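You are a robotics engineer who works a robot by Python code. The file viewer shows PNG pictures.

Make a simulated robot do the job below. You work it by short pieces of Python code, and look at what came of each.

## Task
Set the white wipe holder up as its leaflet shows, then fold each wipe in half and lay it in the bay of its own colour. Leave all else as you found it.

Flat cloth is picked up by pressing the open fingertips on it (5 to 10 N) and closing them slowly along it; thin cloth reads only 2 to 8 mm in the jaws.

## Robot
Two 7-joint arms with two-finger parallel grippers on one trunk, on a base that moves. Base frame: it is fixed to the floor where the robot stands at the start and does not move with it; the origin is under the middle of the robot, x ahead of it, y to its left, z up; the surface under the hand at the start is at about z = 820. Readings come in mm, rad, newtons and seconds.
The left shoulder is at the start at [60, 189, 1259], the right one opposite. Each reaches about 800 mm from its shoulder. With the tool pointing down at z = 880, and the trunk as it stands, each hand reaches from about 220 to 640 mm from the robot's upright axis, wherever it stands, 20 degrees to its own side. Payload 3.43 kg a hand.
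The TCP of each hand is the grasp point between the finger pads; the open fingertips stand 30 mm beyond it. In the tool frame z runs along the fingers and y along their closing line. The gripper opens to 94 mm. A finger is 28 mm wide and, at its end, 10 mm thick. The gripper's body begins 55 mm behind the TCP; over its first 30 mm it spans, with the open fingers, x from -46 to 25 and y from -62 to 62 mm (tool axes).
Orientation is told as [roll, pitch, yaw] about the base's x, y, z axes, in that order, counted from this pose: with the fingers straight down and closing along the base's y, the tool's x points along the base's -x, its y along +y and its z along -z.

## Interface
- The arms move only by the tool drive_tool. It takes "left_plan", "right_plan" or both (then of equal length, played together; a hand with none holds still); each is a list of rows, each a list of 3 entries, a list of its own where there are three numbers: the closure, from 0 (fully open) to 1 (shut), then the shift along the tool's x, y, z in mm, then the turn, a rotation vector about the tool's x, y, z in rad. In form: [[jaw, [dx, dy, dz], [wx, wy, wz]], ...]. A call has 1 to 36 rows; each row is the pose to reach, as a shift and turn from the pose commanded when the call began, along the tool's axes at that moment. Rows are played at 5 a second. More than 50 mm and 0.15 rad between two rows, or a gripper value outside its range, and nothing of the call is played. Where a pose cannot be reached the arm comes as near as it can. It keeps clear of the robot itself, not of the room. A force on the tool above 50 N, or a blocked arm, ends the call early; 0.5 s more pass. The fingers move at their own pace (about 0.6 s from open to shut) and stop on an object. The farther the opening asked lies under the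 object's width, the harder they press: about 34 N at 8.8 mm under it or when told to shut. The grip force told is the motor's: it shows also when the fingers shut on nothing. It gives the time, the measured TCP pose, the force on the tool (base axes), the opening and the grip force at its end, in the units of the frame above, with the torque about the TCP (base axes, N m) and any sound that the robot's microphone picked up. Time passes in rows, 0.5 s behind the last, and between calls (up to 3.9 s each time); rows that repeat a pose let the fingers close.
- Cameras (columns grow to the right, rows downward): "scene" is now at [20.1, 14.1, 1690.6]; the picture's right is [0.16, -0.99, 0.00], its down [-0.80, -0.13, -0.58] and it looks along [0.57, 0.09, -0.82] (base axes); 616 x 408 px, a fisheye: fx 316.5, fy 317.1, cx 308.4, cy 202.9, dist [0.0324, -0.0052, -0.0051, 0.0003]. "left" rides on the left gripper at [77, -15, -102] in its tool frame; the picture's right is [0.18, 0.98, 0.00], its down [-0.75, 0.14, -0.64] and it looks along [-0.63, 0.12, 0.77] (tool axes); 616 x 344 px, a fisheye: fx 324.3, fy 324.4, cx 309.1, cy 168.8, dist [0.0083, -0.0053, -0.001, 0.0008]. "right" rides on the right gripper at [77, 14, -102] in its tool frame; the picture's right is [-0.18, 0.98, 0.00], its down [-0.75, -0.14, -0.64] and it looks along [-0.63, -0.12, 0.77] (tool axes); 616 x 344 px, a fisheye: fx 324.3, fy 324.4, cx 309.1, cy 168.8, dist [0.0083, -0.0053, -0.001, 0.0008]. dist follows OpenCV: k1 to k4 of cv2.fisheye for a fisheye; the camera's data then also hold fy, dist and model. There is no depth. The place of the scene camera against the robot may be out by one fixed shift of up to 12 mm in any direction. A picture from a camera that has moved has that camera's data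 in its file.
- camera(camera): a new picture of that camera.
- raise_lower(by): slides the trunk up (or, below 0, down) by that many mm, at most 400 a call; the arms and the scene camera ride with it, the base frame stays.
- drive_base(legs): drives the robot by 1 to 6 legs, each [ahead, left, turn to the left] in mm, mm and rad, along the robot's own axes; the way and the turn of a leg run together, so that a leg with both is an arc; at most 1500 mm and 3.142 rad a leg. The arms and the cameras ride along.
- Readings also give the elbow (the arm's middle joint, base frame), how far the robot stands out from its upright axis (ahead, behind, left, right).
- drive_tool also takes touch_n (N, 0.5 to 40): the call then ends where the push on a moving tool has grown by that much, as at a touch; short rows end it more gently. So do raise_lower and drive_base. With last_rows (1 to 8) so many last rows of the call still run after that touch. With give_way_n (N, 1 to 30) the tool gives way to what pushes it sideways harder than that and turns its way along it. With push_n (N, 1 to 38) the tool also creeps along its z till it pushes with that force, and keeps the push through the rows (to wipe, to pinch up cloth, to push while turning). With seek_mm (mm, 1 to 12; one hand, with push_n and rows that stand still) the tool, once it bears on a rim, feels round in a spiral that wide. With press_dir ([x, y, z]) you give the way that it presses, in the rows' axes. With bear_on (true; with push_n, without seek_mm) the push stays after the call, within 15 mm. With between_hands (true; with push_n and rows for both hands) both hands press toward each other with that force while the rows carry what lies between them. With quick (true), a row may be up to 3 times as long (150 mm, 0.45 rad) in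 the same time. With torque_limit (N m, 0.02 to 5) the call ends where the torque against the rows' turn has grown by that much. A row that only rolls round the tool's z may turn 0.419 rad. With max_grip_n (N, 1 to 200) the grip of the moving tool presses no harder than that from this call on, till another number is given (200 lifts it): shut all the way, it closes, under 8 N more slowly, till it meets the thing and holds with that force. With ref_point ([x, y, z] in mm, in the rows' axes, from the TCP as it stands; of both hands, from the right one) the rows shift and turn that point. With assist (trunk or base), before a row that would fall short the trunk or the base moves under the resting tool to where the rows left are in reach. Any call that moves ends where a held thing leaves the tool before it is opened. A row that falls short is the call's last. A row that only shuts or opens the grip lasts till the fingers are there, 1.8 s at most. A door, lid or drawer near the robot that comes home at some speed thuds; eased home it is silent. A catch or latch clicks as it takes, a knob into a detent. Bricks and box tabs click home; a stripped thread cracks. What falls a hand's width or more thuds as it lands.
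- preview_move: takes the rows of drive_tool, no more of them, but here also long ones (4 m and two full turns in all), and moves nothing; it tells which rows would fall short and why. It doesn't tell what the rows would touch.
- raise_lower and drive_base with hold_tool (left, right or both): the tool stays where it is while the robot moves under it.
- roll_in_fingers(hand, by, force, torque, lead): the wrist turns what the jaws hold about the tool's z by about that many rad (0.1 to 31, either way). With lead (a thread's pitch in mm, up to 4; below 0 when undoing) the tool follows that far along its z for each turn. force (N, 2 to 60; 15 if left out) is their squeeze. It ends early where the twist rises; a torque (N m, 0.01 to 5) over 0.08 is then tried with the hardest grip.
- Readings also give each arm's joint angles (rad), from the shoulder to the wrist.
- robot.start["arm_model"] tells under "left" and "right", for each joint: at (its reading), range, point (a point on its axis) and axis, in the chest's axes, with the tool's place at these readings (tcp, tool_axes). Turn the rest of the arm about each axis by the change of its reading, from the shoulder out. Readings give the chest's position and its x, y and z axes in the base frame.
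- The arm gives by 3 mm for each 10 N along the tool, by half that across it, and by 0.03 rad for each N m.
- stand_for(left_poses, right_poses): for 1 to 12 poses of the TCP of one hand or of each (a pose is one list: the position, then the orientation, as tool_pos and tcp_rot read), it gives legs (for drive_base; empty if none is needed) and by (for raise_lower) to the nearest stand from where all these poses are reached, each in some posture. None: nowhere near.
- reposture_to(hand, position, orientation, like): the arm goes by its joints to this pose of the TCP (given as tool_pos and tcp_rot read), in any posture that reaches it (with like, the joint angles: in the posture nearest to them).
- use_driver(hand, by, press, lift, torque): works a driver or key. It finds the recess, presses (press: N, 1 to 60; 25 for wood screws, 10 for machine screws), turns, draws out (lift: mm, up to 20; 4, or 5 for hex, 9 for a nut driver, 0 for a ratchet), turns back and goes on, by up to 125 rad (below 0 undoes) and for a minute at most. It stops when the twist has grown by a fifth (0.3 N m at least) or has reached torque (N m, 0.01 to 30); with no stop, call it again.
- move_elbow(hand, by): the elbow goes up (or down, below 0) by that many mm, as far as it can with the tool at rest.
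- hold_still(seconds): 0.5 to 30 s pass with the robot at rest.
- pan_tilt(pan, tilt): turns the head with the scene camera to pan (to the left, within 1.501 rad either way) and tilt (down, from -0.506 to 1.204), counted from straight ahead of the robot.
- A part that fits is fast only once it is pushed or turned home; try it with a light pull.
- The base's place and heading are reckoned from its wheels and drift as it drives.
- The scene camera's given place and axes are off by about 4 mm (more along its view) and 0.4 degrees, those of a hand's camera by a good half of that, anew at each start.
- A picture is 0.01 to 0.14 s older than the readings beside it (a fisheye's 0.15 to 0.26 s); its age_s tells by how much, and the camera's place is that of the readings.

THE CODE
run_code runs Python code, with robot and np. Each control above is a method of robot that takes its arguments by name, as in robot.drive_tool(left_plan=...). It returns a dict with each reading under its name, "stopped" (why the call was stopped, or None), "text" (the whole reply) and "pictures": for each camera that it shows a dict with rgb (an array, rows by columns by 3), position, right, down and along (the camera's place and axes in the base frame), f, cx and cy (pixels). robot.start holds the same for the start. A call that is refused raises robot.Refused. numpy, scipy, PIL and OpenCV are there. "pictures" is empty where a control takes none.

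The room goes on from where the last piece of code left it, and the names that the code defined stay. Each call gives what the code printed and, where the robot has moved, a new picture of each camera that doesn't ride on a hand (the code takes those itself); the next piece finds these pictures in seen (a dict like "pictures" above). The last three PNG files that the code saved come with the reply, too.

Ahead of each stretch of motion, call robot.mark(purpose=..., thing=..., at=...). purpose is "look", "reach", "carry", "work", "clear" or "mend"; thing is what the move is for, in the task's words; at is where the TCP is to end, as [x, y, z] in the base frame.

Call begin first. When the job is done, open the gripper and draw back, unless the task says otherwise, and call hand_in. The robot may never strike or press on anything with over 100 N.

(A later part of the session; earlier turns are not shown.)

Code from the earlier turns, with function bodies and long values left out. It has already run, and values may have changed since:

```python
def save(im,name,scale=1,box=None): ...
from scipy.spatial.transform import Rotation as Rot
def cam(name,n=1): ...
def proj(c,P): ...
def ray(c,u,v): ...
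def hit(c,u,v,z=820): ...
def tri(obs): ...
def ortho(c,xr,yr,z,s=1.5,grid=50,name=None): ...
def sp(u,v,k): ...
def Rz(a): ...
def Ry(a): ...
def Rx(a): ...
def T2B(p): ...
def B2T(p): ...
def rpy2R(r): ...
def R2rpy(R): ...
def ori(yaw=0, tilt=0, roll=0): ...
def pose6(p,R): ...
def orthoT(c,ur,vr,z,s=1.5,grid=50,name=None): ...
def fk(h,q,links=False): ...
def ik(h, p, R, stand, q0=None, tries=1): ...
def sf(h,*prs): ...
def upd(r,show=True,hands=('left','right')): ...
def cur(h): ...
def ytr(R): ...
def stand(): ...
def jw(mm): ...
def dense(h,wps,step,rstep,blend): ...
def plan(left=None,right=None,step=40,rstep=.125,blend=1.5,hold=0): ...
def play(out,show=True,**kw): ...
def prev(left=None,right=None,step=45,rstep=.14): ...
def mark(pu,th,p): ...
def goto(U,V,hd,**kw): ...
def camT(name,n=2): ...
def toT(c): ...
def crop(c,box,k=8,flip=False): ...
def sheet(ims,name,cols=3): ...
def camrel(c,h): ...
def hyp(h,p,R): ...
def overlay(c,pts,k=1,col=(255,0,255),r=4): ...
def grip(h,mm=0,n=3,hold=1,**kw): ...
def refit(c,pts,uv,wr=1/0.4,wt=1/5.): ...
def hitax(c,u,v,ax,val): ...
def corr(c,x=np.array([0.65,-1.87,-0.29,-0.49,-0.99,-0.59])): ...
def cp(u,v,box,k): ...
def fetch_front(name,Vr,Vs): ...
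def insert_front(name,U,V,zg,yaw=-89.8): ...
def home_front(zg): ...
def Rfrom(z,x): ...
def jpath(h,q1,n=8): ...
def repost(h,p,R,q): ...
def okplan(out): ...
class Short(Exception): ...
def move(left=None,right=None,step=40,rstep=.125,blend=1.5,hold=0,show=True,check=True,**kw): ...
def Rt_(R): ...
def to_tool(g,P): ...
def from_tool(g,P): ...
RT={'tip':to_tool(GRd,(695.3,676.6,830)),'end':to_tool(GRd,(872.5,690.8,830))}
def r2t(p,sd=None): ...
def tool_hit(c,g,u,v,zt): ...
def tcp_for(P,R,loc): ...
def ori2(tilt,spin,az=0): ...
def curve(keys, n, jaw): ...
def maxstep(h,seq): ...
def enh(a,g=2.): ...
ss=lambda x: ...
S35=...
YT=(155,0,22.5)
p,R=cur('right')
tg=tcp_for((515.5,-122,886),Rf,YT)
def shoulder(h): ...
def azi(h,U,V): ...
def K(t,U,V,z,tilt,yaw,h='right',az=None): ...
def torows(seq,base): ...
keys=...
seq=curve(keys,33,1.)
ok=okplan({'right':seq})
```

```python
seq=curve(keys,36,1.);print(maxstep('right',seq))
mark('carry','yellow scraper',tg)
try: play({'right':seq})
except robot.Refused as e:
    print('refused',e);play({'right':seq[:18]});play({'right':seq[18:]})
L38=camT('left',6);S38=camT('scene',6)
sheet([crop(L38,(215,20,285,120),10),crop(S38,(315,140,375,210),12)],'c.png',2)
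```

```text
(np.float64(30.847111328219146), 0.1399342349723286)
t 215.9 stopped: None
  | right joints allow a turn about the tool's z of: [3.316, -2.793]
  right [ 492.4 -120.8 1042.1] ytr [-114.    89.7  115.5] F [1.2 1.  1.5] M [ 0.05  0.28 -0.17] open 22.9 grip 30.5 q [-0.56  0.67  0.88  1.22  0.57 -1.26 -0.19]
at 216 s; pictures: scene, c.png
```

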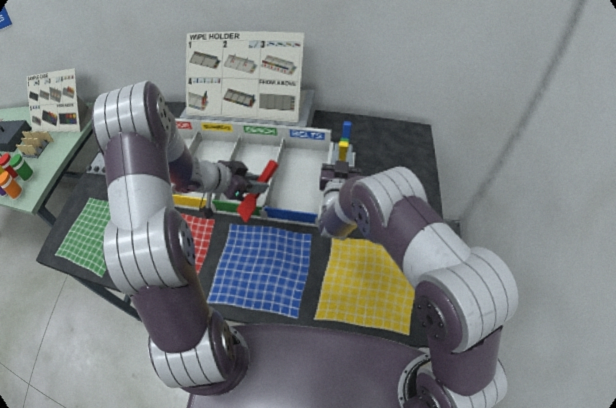

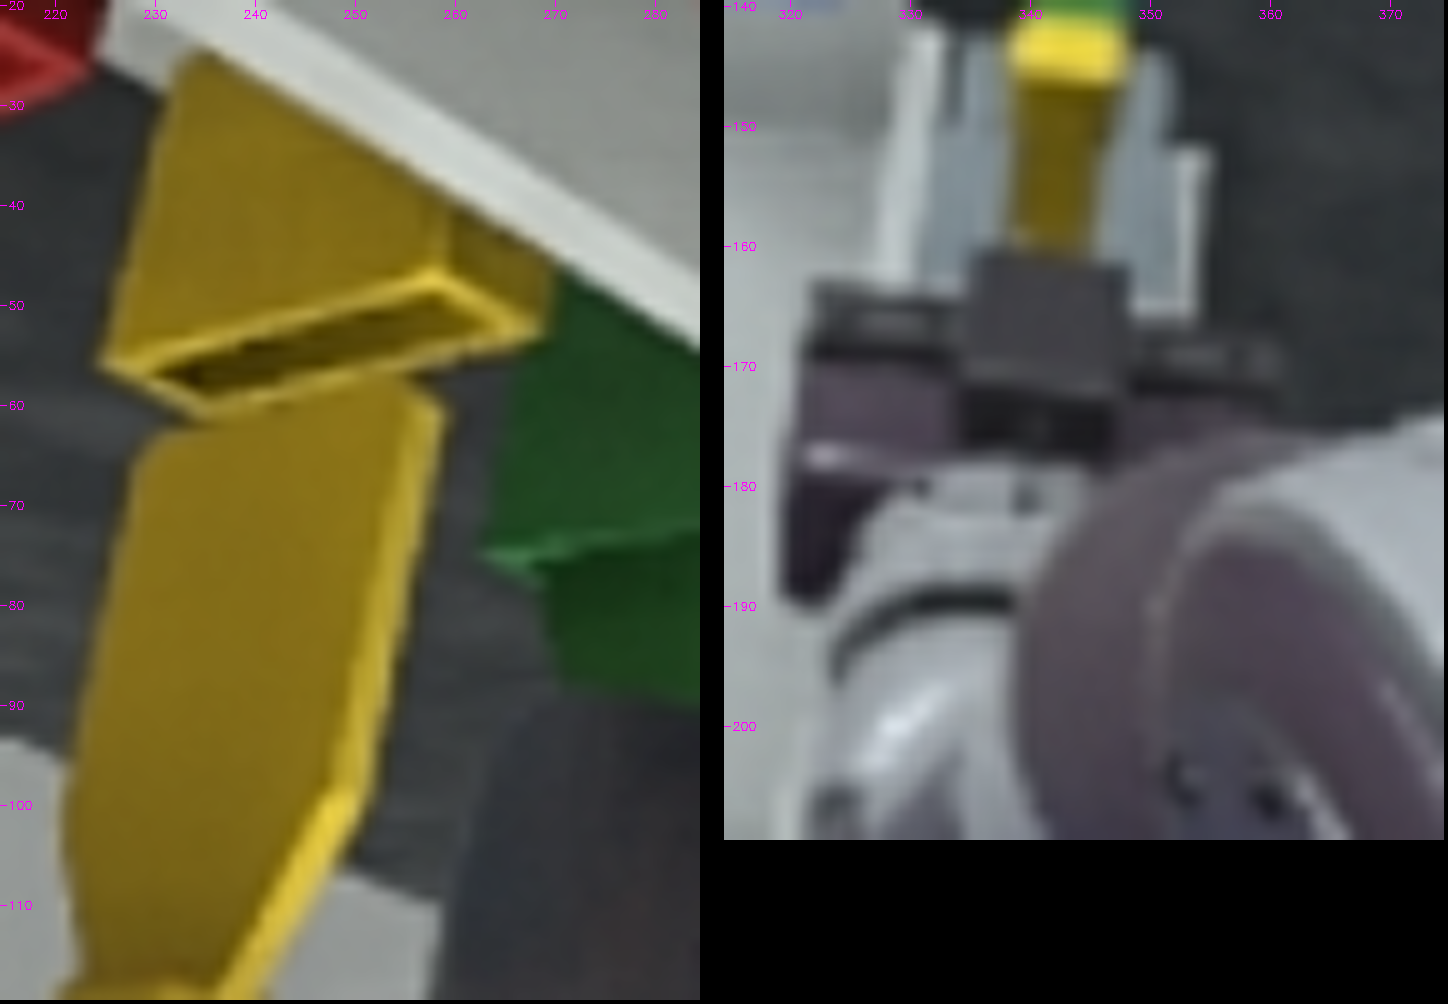

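```python
g=cur('right');print('tip',from_tool(g,YT),'top',from_tool(g,(-25,0,22.5)))
print('scene top',hit(S38,343.2,143.6,1067), 'ref blue top now/before',hit(S38,346.3,123,1006),hit(S35,346.5,123,1006))
sheet([crop(S38,(325,112,365,152),14),crop(S35,(325,112,365,152),14),crop(L38,(190,90,280,230),5)],'c.png',3)
print('mouth',[np.round(hit(L38,u,v,872),1) for u,v in[(224.7,55.7),(235,61.3),(268.5,52.7),(258.3,46.3)]])
print('pred',np.round(proj(L38,np.array([from_tool(g,(152,y,22.5)) for y in(-25,25)]+[from_tool(g,(107,y,22.5)) for y in(-25,25)])),1))
```

```text
tip [ 515.16940171 -119.57117306  887.1482564 ] top [ 514.81799163 -120.35975353 1067.14618598]
scene top [ 499.00151793 -123.19306647 1067.        ] ref blue top now/before [ 653.68766237 -122.38946211 1006.        ] [ 657.82407576 -123.83051612 1006.        ]
mouth [array([ 512.3, -143.3,  872. ]), array([ 531.2, -144.3,  872. ]), array([529.1, -83.8, 872. ]), array([511. , -83.3, 872. ])]
pred [[223.2  70. ]
 [250.4  63.5]
 [216.  104.3]
 [243.  100.8]]
at 216 s; pictures: c.png
```

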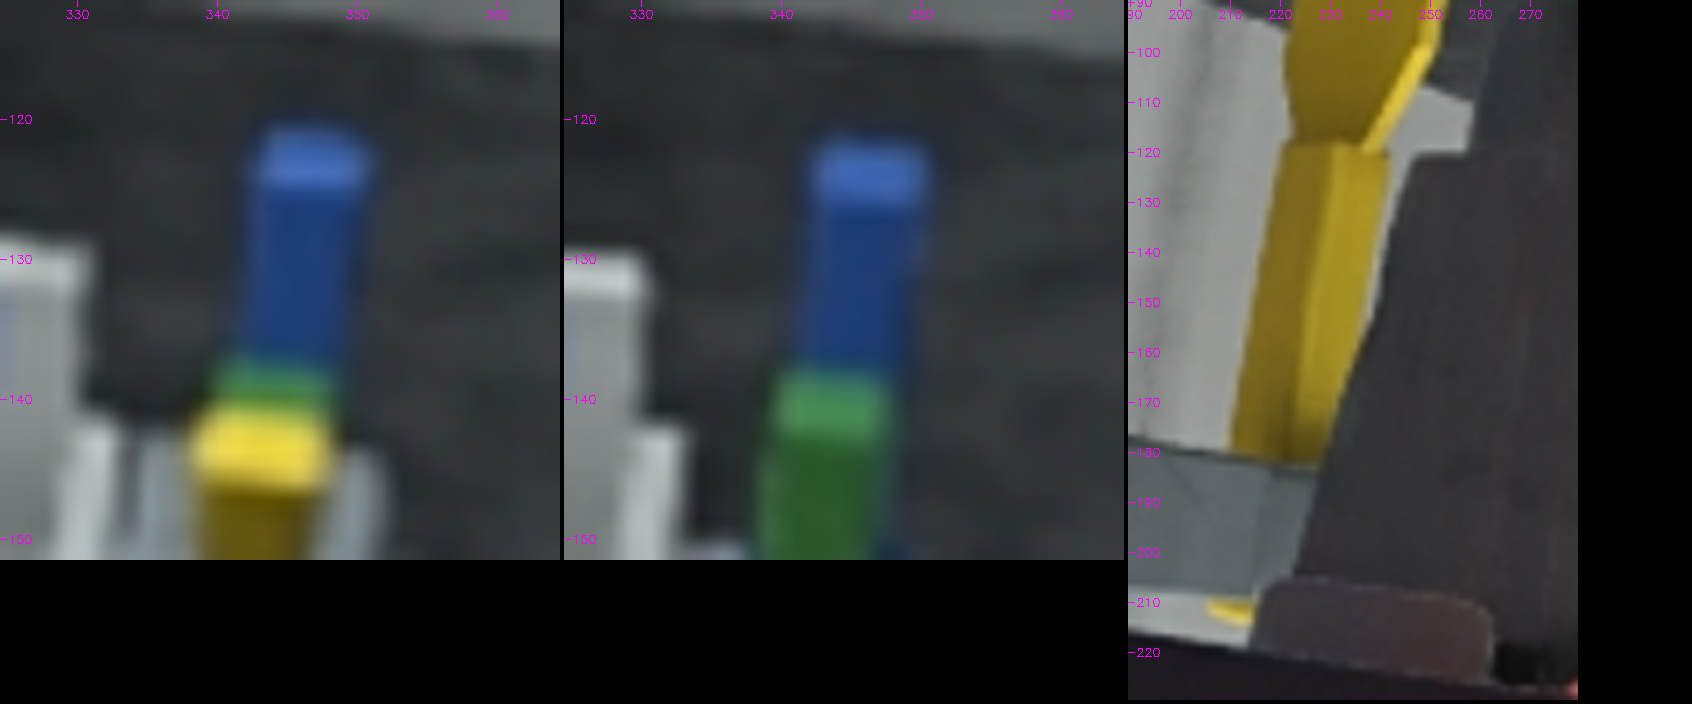

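```python
p,R=cur('right');d=np.array([6,-2.5,0]);mark('work','yellow scraper',p+d-[0,0,55])
r=move(right=[(p+d+[0,0,-4],R,None,4),(p+d+[0,0,-66],R)],step=5,blend=.3,touch_n=7)
print(from_tool(cur('right'),YT))
L39=camT('left',4);sheet([crop(L39,(200,10,300,130),8)],'c.png',2)
```

```text
t 219.4 stopped: stopped in row 15 (right hand): the force on the tool changed by as much as was asked; the commanded pose now lies on the row's line, as far along as the tool got
  | right joints allow a turn about the tool's z of: [3.316, -2.793] | stopped in row 15 (right hand): the force on the tool changed by as much as was asked; the commanded pose now lies on the row's line, as far along as the tool got
  right [ 498.3 -123.8  985.7] ytr [ 108.1   89.8 -106.6] F [0.7 1.3 2.4] M [ 0.11  0.3  -0.18] open 22.9 grip 30.2 q [-0.54  0.87  0.86  1.08  0.56 -1.29 -0.17]
[ 521.00947895 -123.75591229  830.72555883]
at 219 s; pictures: scene, c.png
```

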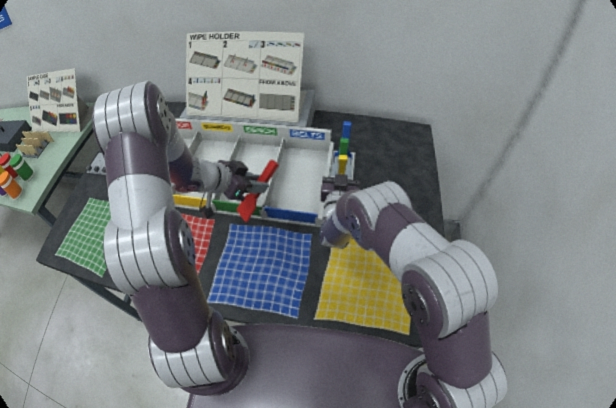

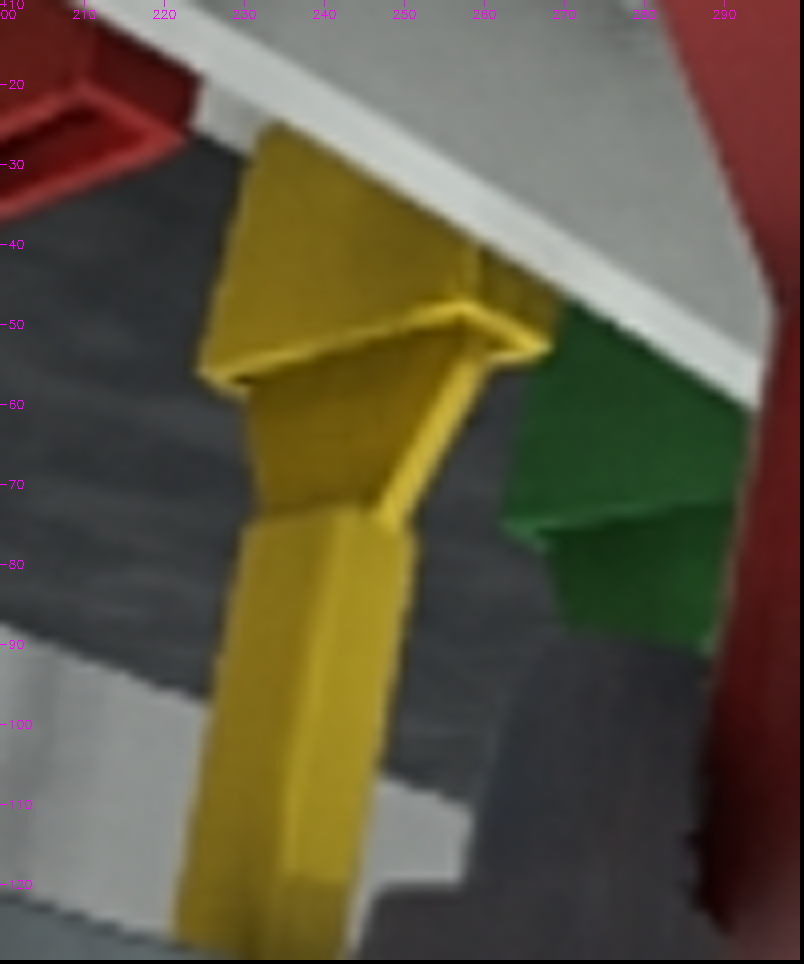

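```python
p,R=cur('right');RO=((394,-280,975),ori(66,35))
RW=[(p+[0,0,.4],R,48,.25),(p+[-42,0,22],R,50,20),((430,-260,1015),ori(15,75),70),RO+(80,)]
Rf=ori2(90,0,1.5);tg=tcp_for((452,-122,889),Rf,RT['tip']);print(tg)
LW=[((400,20,1015),ori(-20,72)),(tg+[0,25,12],Rf),(tg,Rf,None,20)]
oR=plan(None,RW,blend=1)['right'];oL=plan(LW,None)['left'];pl,Rl=cur('left')
oL=[(pl,Rl,1.)]*5+oL
n=max(len(oL),len(oR));oL+=[oL[-1]]*(n-len(oL));oR+=[oR[-1]]*(n-len(oR))
print([(np.round(a[0]).tolist(),np.round(b[0]).tolist()) for a,b in list(zip(oL,oR))[::2]])
out={'left':oL,'right':oR}
if okplan(out):
    mark('carry','red scraper',tg);play(out)
    R40=camT('right',4);S40=camT('scene',6);save(R40,'r.png',2)
    sheet([crop(S40,(315,112,375,215),10)],'c.png',2)
```

```text
[ 429.36574789 -122.90390694  996.2687125 ]
[([386.0, 95.0, 1012.0], [498.0, -124.0, 986.0]), ([386.0, 95.0, 1012.0], [484.0, -124.0, 993.0]), ([386.0, 95.0, 1012.0], [454.0, -139.0, 1008.0]), ([389.0, 77.0, 1012.0], [439.0, -214.0, 1013.0]), ([395.0, 46.0, 1014.0], [427.0, -262.0, 1012.0]), ([403.0, 10.0, 1014.0], [419.0, -266.0, 1003.0]), ([417.0, -46.0, 1011.0], [411.0, -270.0, 994.0]), ([428.0, -100.0, 1006.0], [404.0, -275.0, 986.0]), ([429.0, -123.0, 996.0], [396.0, -279.0, 977.0])]
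t 224.2 stopped: None
  | left joints allow a turn about the tool's z of: [2.967, -2.967] | right joints allow a turn about the tool's z of: [2.269, -4.189]
  left [ 429.3 -123.4  996.4] ytr [-73.2  89.6  74.6] F [ 0.1 -0.4 -0.5] M [-0.07  0.    0.14] open 22.9 grip 33.5 q [-0.57  0.88  0.61  1.66  0.58 -1.57 -0.  ]
  right [ 393.8 -281.1  974.8] ytr [65.8 35.4  0.2] F [ 0.5 -0.3  0.5] M [0.03 0.04 0.05] open 78.8 grip 0.1 q [ 0.15  0.6   0.43  1.68 -1.91 -0.63  0.76]
at 224 s; pictures: scene, r.png, c.png
```

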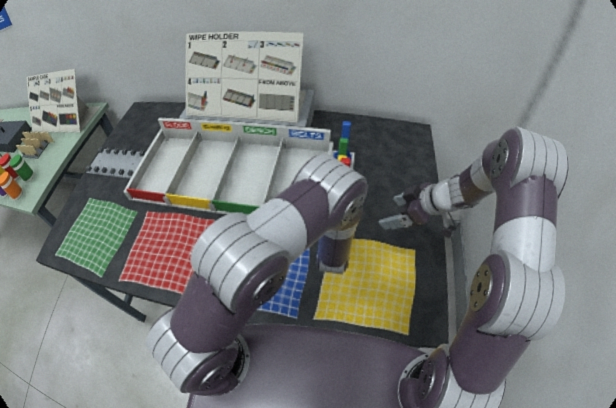

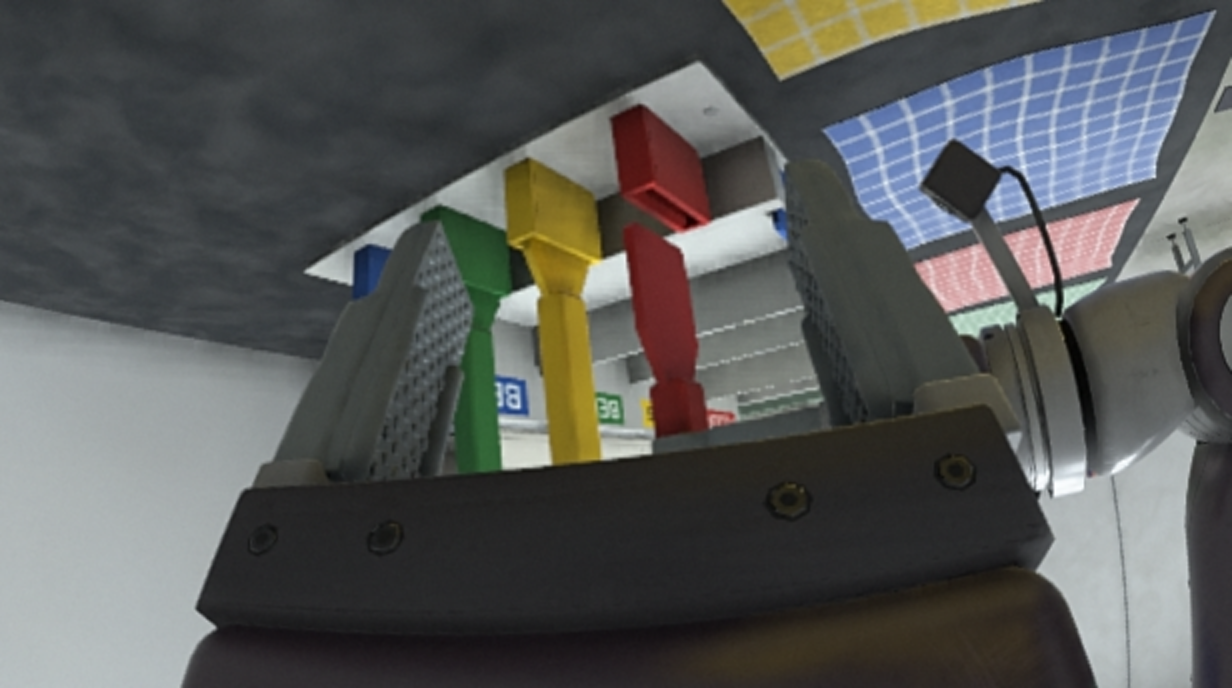

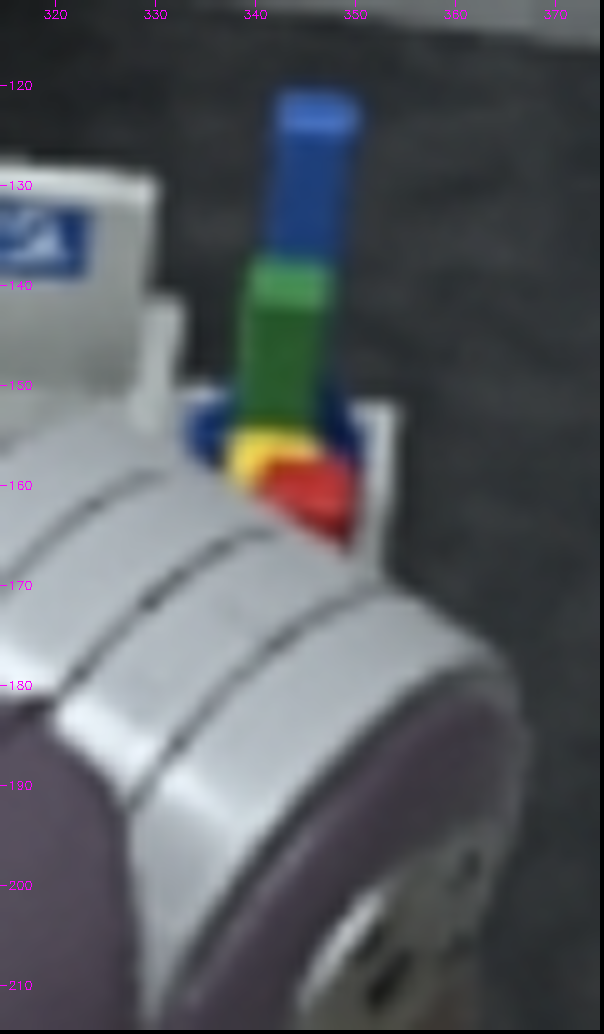

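```python
g=cur('left');print('tip',from_tool(g,RT['tip']),'end',from_tool(g,RT['end']))
for nm,u,v,z in [('blue',346.3,122.7,1006),('green',343.5,139.7,1006),('yellow',341.8,157,1006),('red',345.2,159.8,1064)]: print(nm,np.round(hit(S40,u,v,z),1))
sheet([crop(R40,(295,45,370,200),7)],'c.png')
```

```text
tip [ 451.75592621 -121.8287503   889.09492212] end [ 450.86094051 -123.02697404 1066.85668196]
blue [ 655.1 -124.  1006. ]
green [ 579.1 -123.  1006. ]
yellow [ 510.7 -125.1 1006. ]
red [ 447.  -135.4 1064. ]
at 224 s; pictures: c.png
```

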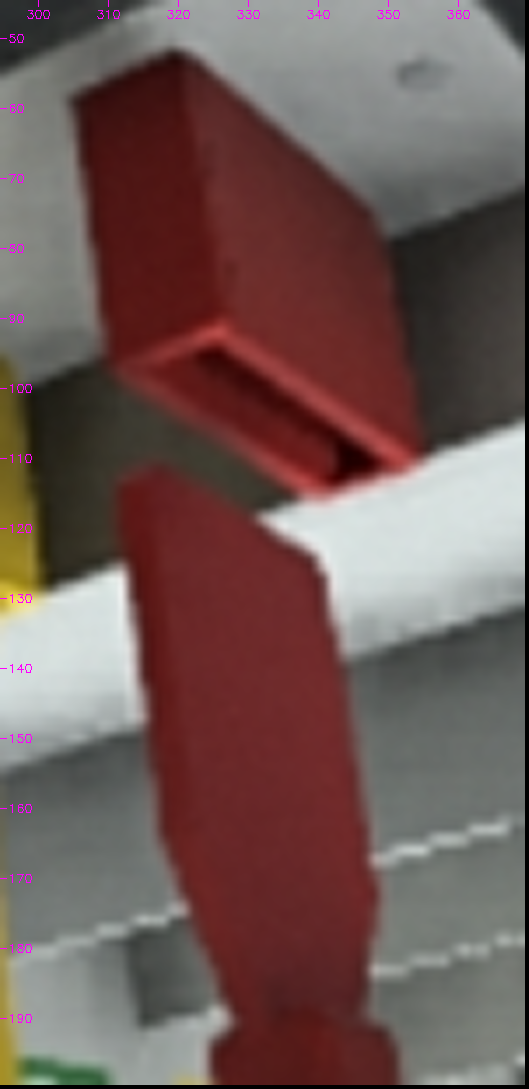

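```python
p,R=cur('left');d=np.array([-5.3,7.5,0]);mark('work','red scraper',p+d-[0,0,60])
r=move(left=[(p+d+[0,0,-6],R,None,5),(p+d+[0,0,-67],R)],step=5,blend=.3,touch_n=7)
print(from_tool(cur('left'),RT['tip']))
R41=camT('right',4);save(R41,'r.png',2)
```

```text
t 227.8 stopped: stopped in row 15 (left hand): the force on the tool changed by as much as was asked; the commanded pose now lies on the row's line, as far along as the tool got
  | left joints allow a turn about the tool's z of: [2.967, -2.967] | stopped in row 15 (left hand): the force on the tool changed by as much as was asked; the commanded pose now lies on the row's line, as far along as the tool got
  left [ 423.9 -116.   935.5] ytr [-90.3  89.6  91.9] F [0.1 1.5 0.8] M [ 0.16 -0.05  0.22] open 22.9 grip 33.8 q [-0.56  1.07  0.63  1.5   0.58 -1.63  0.03]
[ 446.53980544 -114.28238073  828.24098835]
at 228 s; pictures: scene, r.png
```

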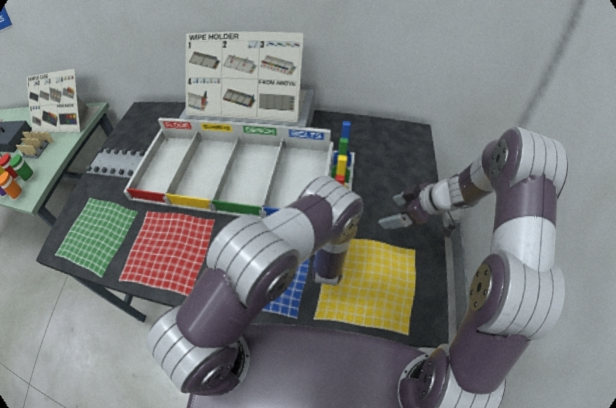

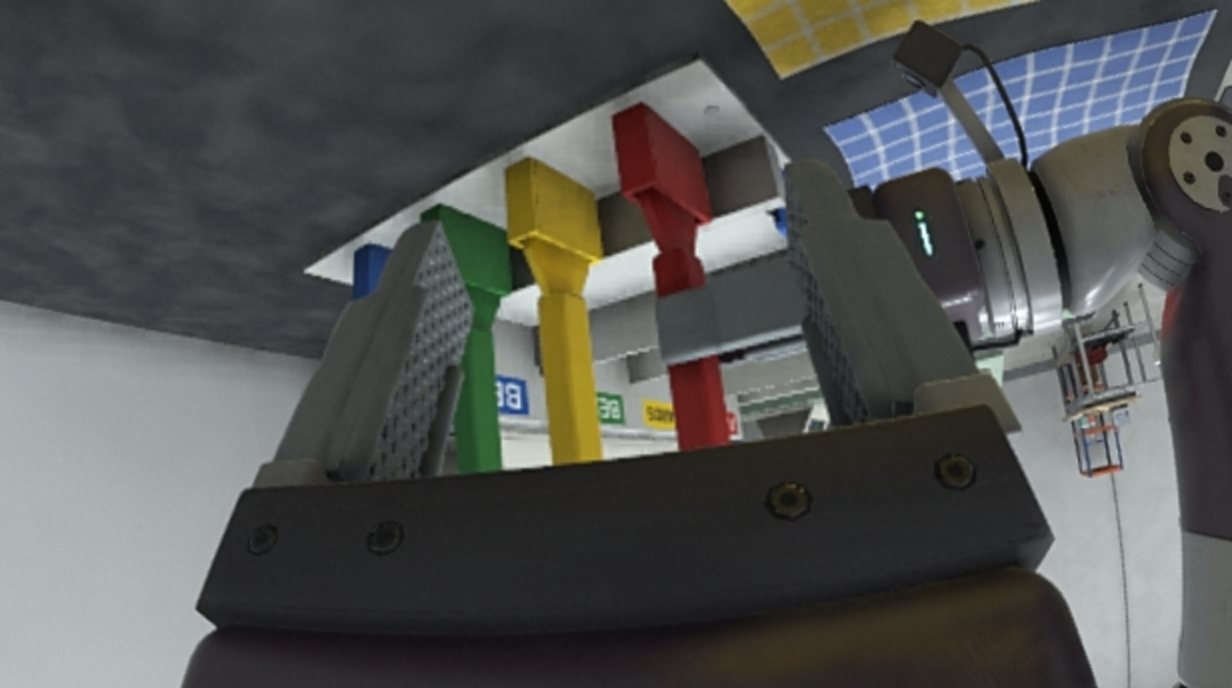

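```python
S41=camT('scene',8)
ortho(S41,(60,760),(-420,850),824,1.4,name='o.png')
ortho(S35,(80,420),(-400,210),824,2.9,20,name='o2.png')
```

```text
at 228 s; pictures: o.png, o2.png
```

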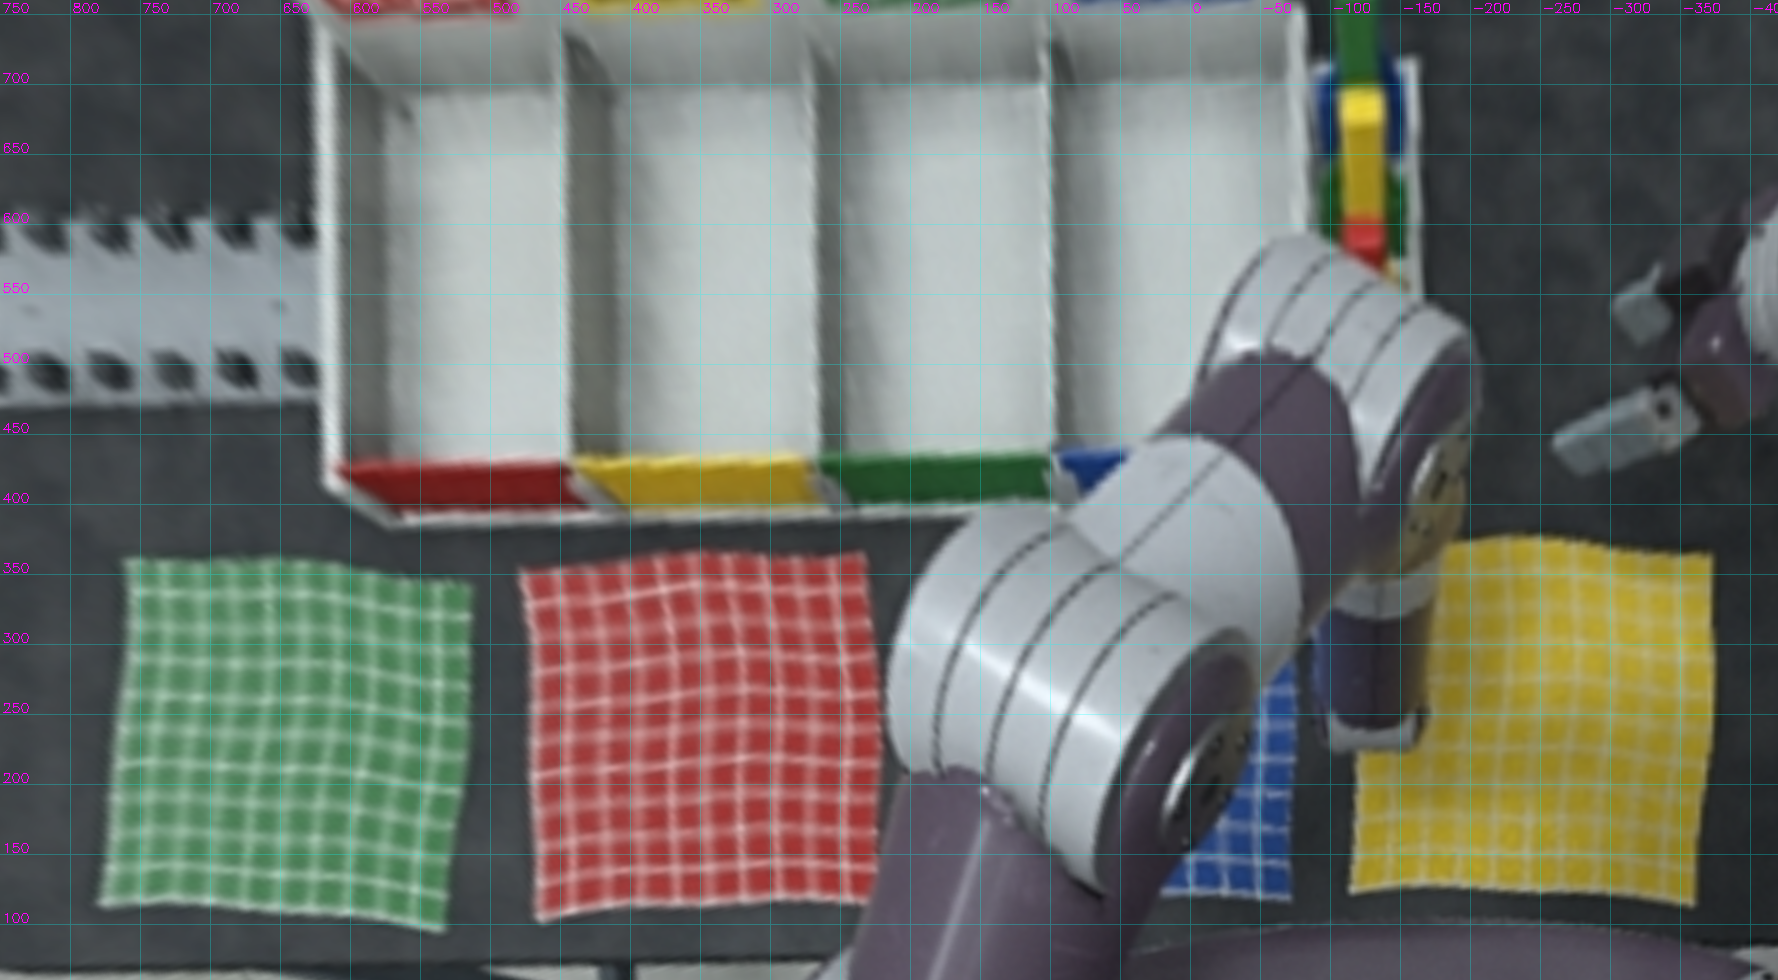

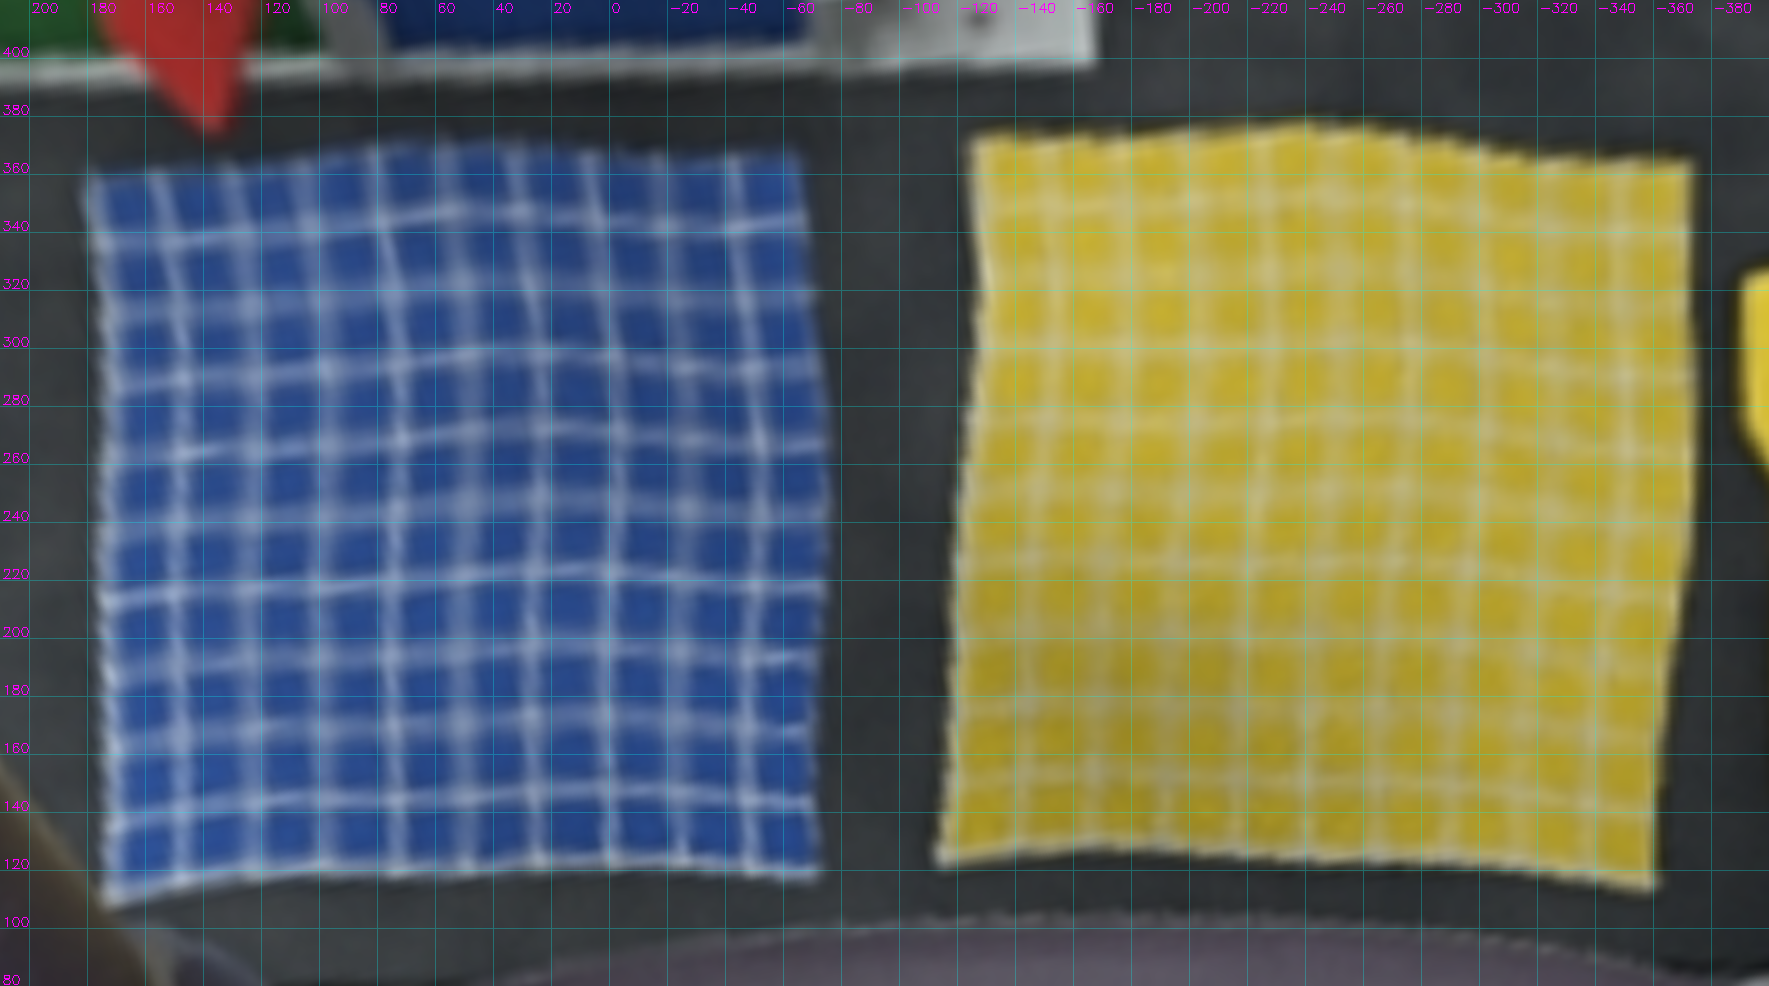

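```python
def curvej(keys,n,jaws):
    s=curve(keys,n,0);T=np.array(keys,float)[-1,0];J=np.array(jaws,float)
    return [(a,b,jw(np.interp(T*(i+1)/n,J[:,0],J[:,1]))) for i,(a,b,_) in enumerate(s)]
pl,_=cur('left');pr,_=cur('right')
kL=[K(0,*pl,90,1.5,'left',az=1.5),K(2,pl[0]-1,pl[1],pl[2]+.5,90,1.5,'left',az=1.5),K(5,378,-117,965,87,0,'left',az=-3),K(11,275,-175,975,58,-10,'left',az=-30),K(17,200,-225,945,25,-8,'left'),K(23,152,-236,915,0,-3,'left')]
kR=[K(0,*pr,35.4,65.8,az=65.8),K(8,400,-300,985,40,20,az=14),K(15,375,-275,955,20,3),K(23,352,-250,915,0,-3)]
oL=curvej(kL,23,[(0,0),(1,45),(2,50),(23,50)]);oR=curvej(kR,23,[(0,80),(23,50)])
print(maxstep('left',oL),maxstep('right',oR));out={'left':oL,'right':oR};ok=okplan(out);print(ok)
print([(np.round(a[0]).tolist(),np.round(b[0]).tolist()) for a,b in list(zip(oL,oR))[::3]])
```

```text
(np.float64(22.221828086018082), 0.13770337167126265) (np.float64(8.791938514512125), 0.1433004474129491)
PREVIEW: left hand would fall short: row 19, 20, 21, 22, 23 (row 19: the arm would meet the robot's body; short by 11.0 mm and 0.087 rad; the last pose is in reach with the trunk moved by 50.0 mm; with assist the robot looks for a place from which the rows are in reach)
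False
[([424.0, -116.0, 936.0], [397.0, -286.0, 978.0]), ([396.0, -116.0, 956.0], [399.0, -296.0, 984.0]), ([344.0, -129.0, 970.0], [400.0, -300.0, 985.0]), ([290.0, -165.0, 975.0], [396.0, -296.0, 981.0]), ([247.0, -195.0, 969.0], [383.0, -283.0, 966.0]), ([210.0, -220.0, 951.0], [372.0, -272.0, 950.0]), ([181.0, -231.0, 935.0], [363.0, -262.0, 936.0]), ([158.0, -236.0, 920.0], [355.0, -253.0, 920.0])]
at 228 s; pictures: scene
```

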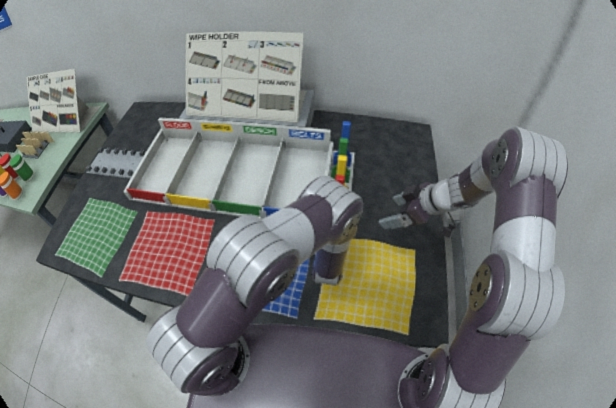

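```python
mark('clear','red scraper',(335,-130,1000))
grip('left',52,n=2,hold=0)
upd(robot.raise_lower(by=65),False)
goto(-190,-165,0.7)
pl,_=cur('left');pr,_=cur('right')
kL=[K(0,*pl,90,1.5,'left',az=1.5),K(8,285,-180,985,60,-10,'left',az=-25),K(14,205,-225,950,27,-8,'left'),K(20,152,-236,915,0,-3,'left')]
kR=[K(0,*pr,35.4,65.8,az=65.8),K(7,360,-300,1020,42,20,az=13),K(14,365,-275,965,20,3),K(20,352,-250,915,0,-3)]
oL=curvej(kL,23,[(0,52),(20,50)]);oR=curvej(kR,23,[(0,80),(20,50)])
print(maxstep('left',oL),maxstep('right',oR));out={'left':oL,'right':oR};ok=okplan(out);print(ok)
print([(np.round(a[0]).tolist(),np.round(b[0]).tolist()) for a,b in list(zip(oL,oR))[::3]])
```

```text
t 228.7 stopped: None
  | left joints allow a turn about the tool's z of: [2.967, -2.967]
  left [ 424.  -117.2  935.6] ytr [-81.9  89.6  83.5] F [-0.2 -0.3  0.3] M [-0.07  0.01  0.1 ] open 51.8 grip 0.1 q [-0.56  1.07  0.63  1.5   0.58 -1.62  0.03]
t 231.6 stopped: None
  left [ 333.  -132.5 1001.8] ytr [-96.7  89.6  98.3] F [-0.3 -0.7  0.1] M [-0.05 -0.02  0.15] open 51.8 grip 0.0 q [-0.56  1.07  0.63  1.5   0.58 -1.62  0.03]
  right [ 302.9 -296.5 1040.6] ytr [65.9 35.5 -0. ] F [ 0.8 -0.6  0.3] M [0.06 0.07 0.09] open 78.8 grip 0.1 q [ 0.15  0.6   0.42  1.68 -1.91 -0.63  0.76]
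stand [-1.9350e+02 -1.6800e+02  9.0000e-01  1.2532e+03]
(np.float64(16.25680417111464), 0.09210427042334336) (np.float64(10.31243976828944), 0.1464694032255962)
True
[([331.0, -137.0, 1002.0], [313.0, -298.0, 1040.0]), ([319.0, -152.0, 998.0], [341.0, -300.0, 1034.0]), ([301.0, -168.0, 991.0], [358.0, -300.0, 1024.0]), ([278.0, -185.0, 982.0], [362.0, -298.0, 1010.0]), ([242.0, -208.0, 968.0], [364.0, -287.0, 989.0]), ([206.0, -225.0, 951.0], [365.0, -275.0, 966.0]), ([180.0, -232.0, 935.0], [362.0, -265.0, 944.0]), ([158.0, -236.0, 920.0], [355.0, -254.0, 922.0])]
at 232 s; pictures: scene
```

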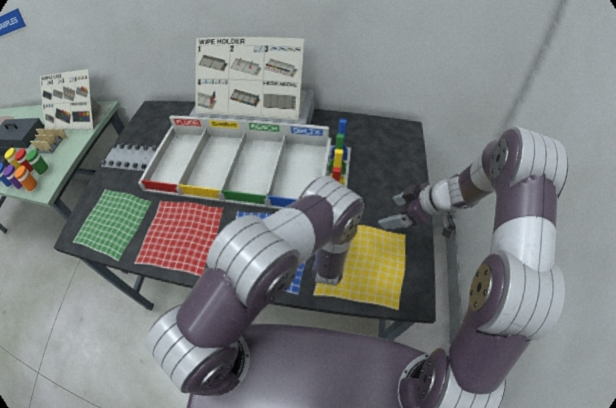

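```python
mark('reach','yellow wipe',(250,-243,915))
play(out)
L42=camT('left',3);R42=camT('right',3);S42=camT('scene',4)
sheet([L42['rgb'],R42['rgb']],'c.png',2)
sheet([ortho(L42,(100,400),(-390,-90),824,2.8,20),ortho(R42,(100,400),(-390,-90),824,2.8,20)],'o.png',2)
```

```text
t 237.6 stopped: None
  | left joints allow a turn about the tool's z of: [3.665, -2.269] | right joints allow a turn about the tool's z of: [2.618, -3.142]
  left [ 153.9 -236.1  913.3] ytr [-3.2 -0.1 -0.1] F [ 0.  -0.3  0.1] M [0.04 0.   0.01] open 51.8 grip 0.1 q [-0.75  0.91  0.32  1.66  0.    0.25  0.68]
  right [ 353.8 -249.6  914.4] ytr [-3.  -0.2 -0.1] F [0.4 0.2 0.4] M [-0.04  0.05  0.  ] open 49.6 grip 0.0 q [-0.2   1.26 -0.04  1.32 -0.    0.6   0.27]
at 238 s; pictures: scene, c.png, o.png
```

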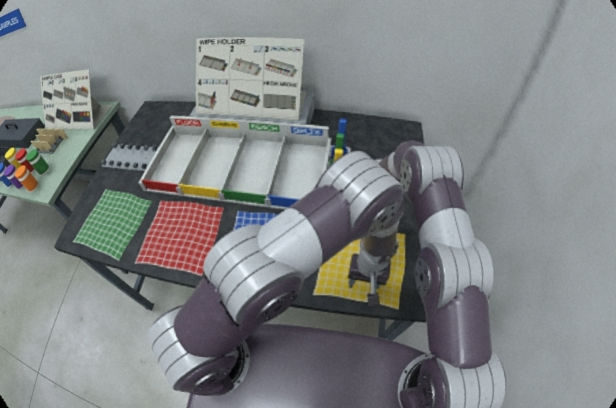

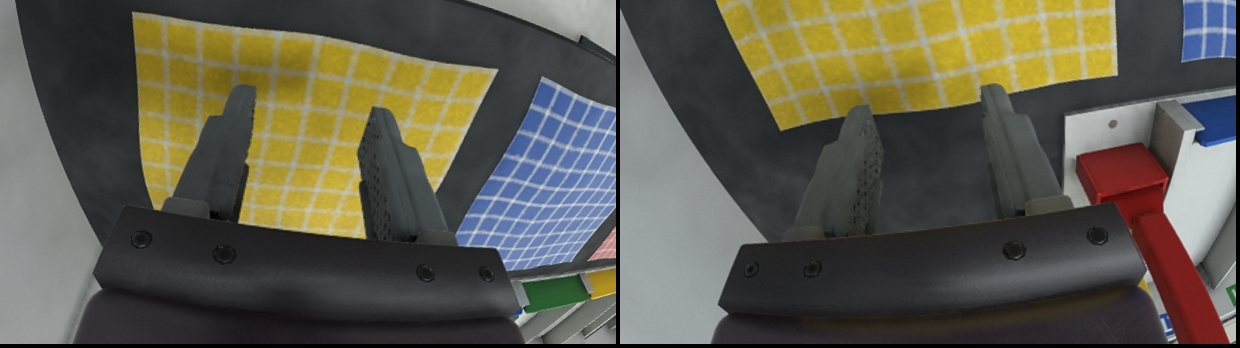

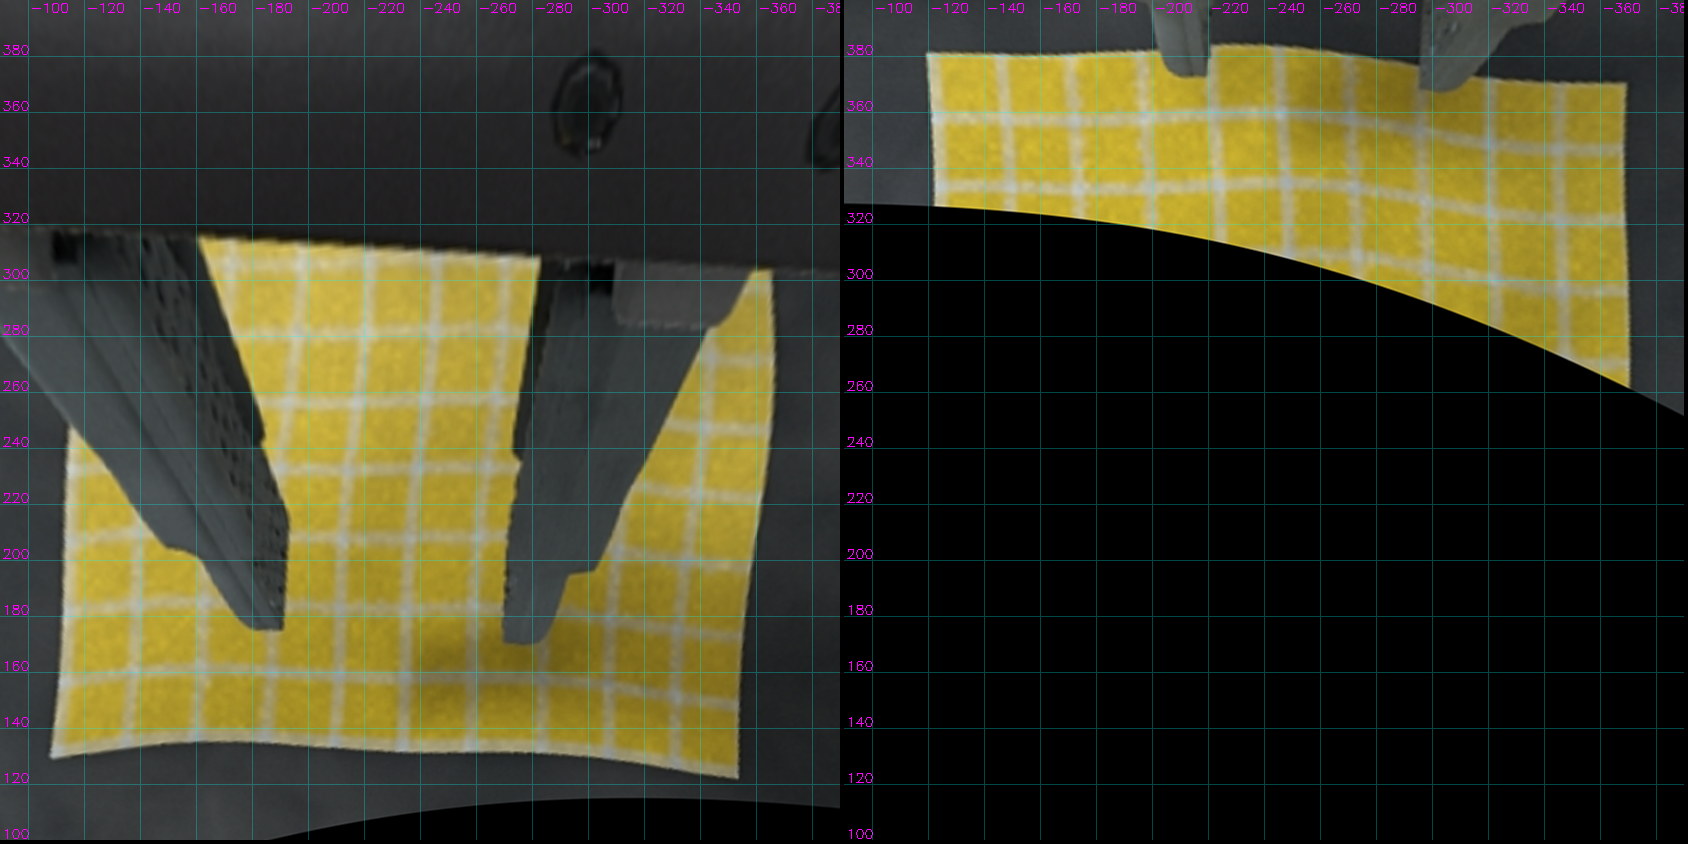

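```python
def pinch(pl,pr,yaw,op=50,zt=856,name='wipe'):
    R=ori(yaw)
    mark('reach',name,(np.array(pl)[0],pl[1],853))
    move(left=[((*pl,zt+14),R,op),((*pl,zt),R,op,8)],right=[((*pr,zt+14),R,op),((*pr,zt),R,op,8)],step=25,blend=1)
    mark('work',name,(pl[0],pl[1],852))
    js=[op]*5+list(np.linspace(op,0,13)[1:])+[0]*2
    out={h:[(*cur(h),jw(j)) for j in js] for h in('left','right')}
    return play(out,push_n=7)
pinch((158,-233),(357,-245),-2.5,name='yellow wipe')
L43=camT('left',2);R43=camT('right',2);S43=camT('scene',3)
save(L43,'l.png',2);save(R43,'r.png',2)
```

```text
t 239.2 stopped: None
  | left joints allow a turn about the tool's z of: [1.92, -2.269] | right joints allow a turn about the tool's z of: [2.618, -3.142]
  left [ 157.8 -232.5  855.8] ytr [-2.2 -0.3  0. ] F [ 0.  -0.3  0.2] M [0.04 0.   0.  ] open 51.8 grip 0.0 q [-0.74  0.98  0.52  1.4   0.    0.24  0.68]
  right [ 356.9 -245.1  855.4] ytr [-2.5 -0.2  0. ] F [0.3 0.4 0.4] M [-0.04  0.03 -0.01] open 49.6 grip 0.0 q [-0.2   1.5  -0.18  1.24  0.    0.58  0.26]
t 248.1 stopped: None
  | left joints allow a turn about the tool's z of: [3.665, -2.269] | right joints allow a turn about the tool's z of: [2.618, -3.142]
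  left [ 158.  -233.4  850. ] ytr [-2.1 -0.1 -0.2] F [-0.9 -0.2  7.1] M [0.04 0.05 0.02] open 2.2 grip 33.7 q [-0.74  1.    0.52  1.39  0.01  0.23  0.67]
  right [ 357.6 -244.7  853.3] ytr [-2.5  0.5  0.3] F [0.6 0.9 6.5] M [-0.03 -0.01  0.01] open 3.0 grip 8.6 q [-0.2   1.5  -0.18  1.24  0.    0.56  0.26]
at 248 s; pictures: scene, l.png, r.png
```

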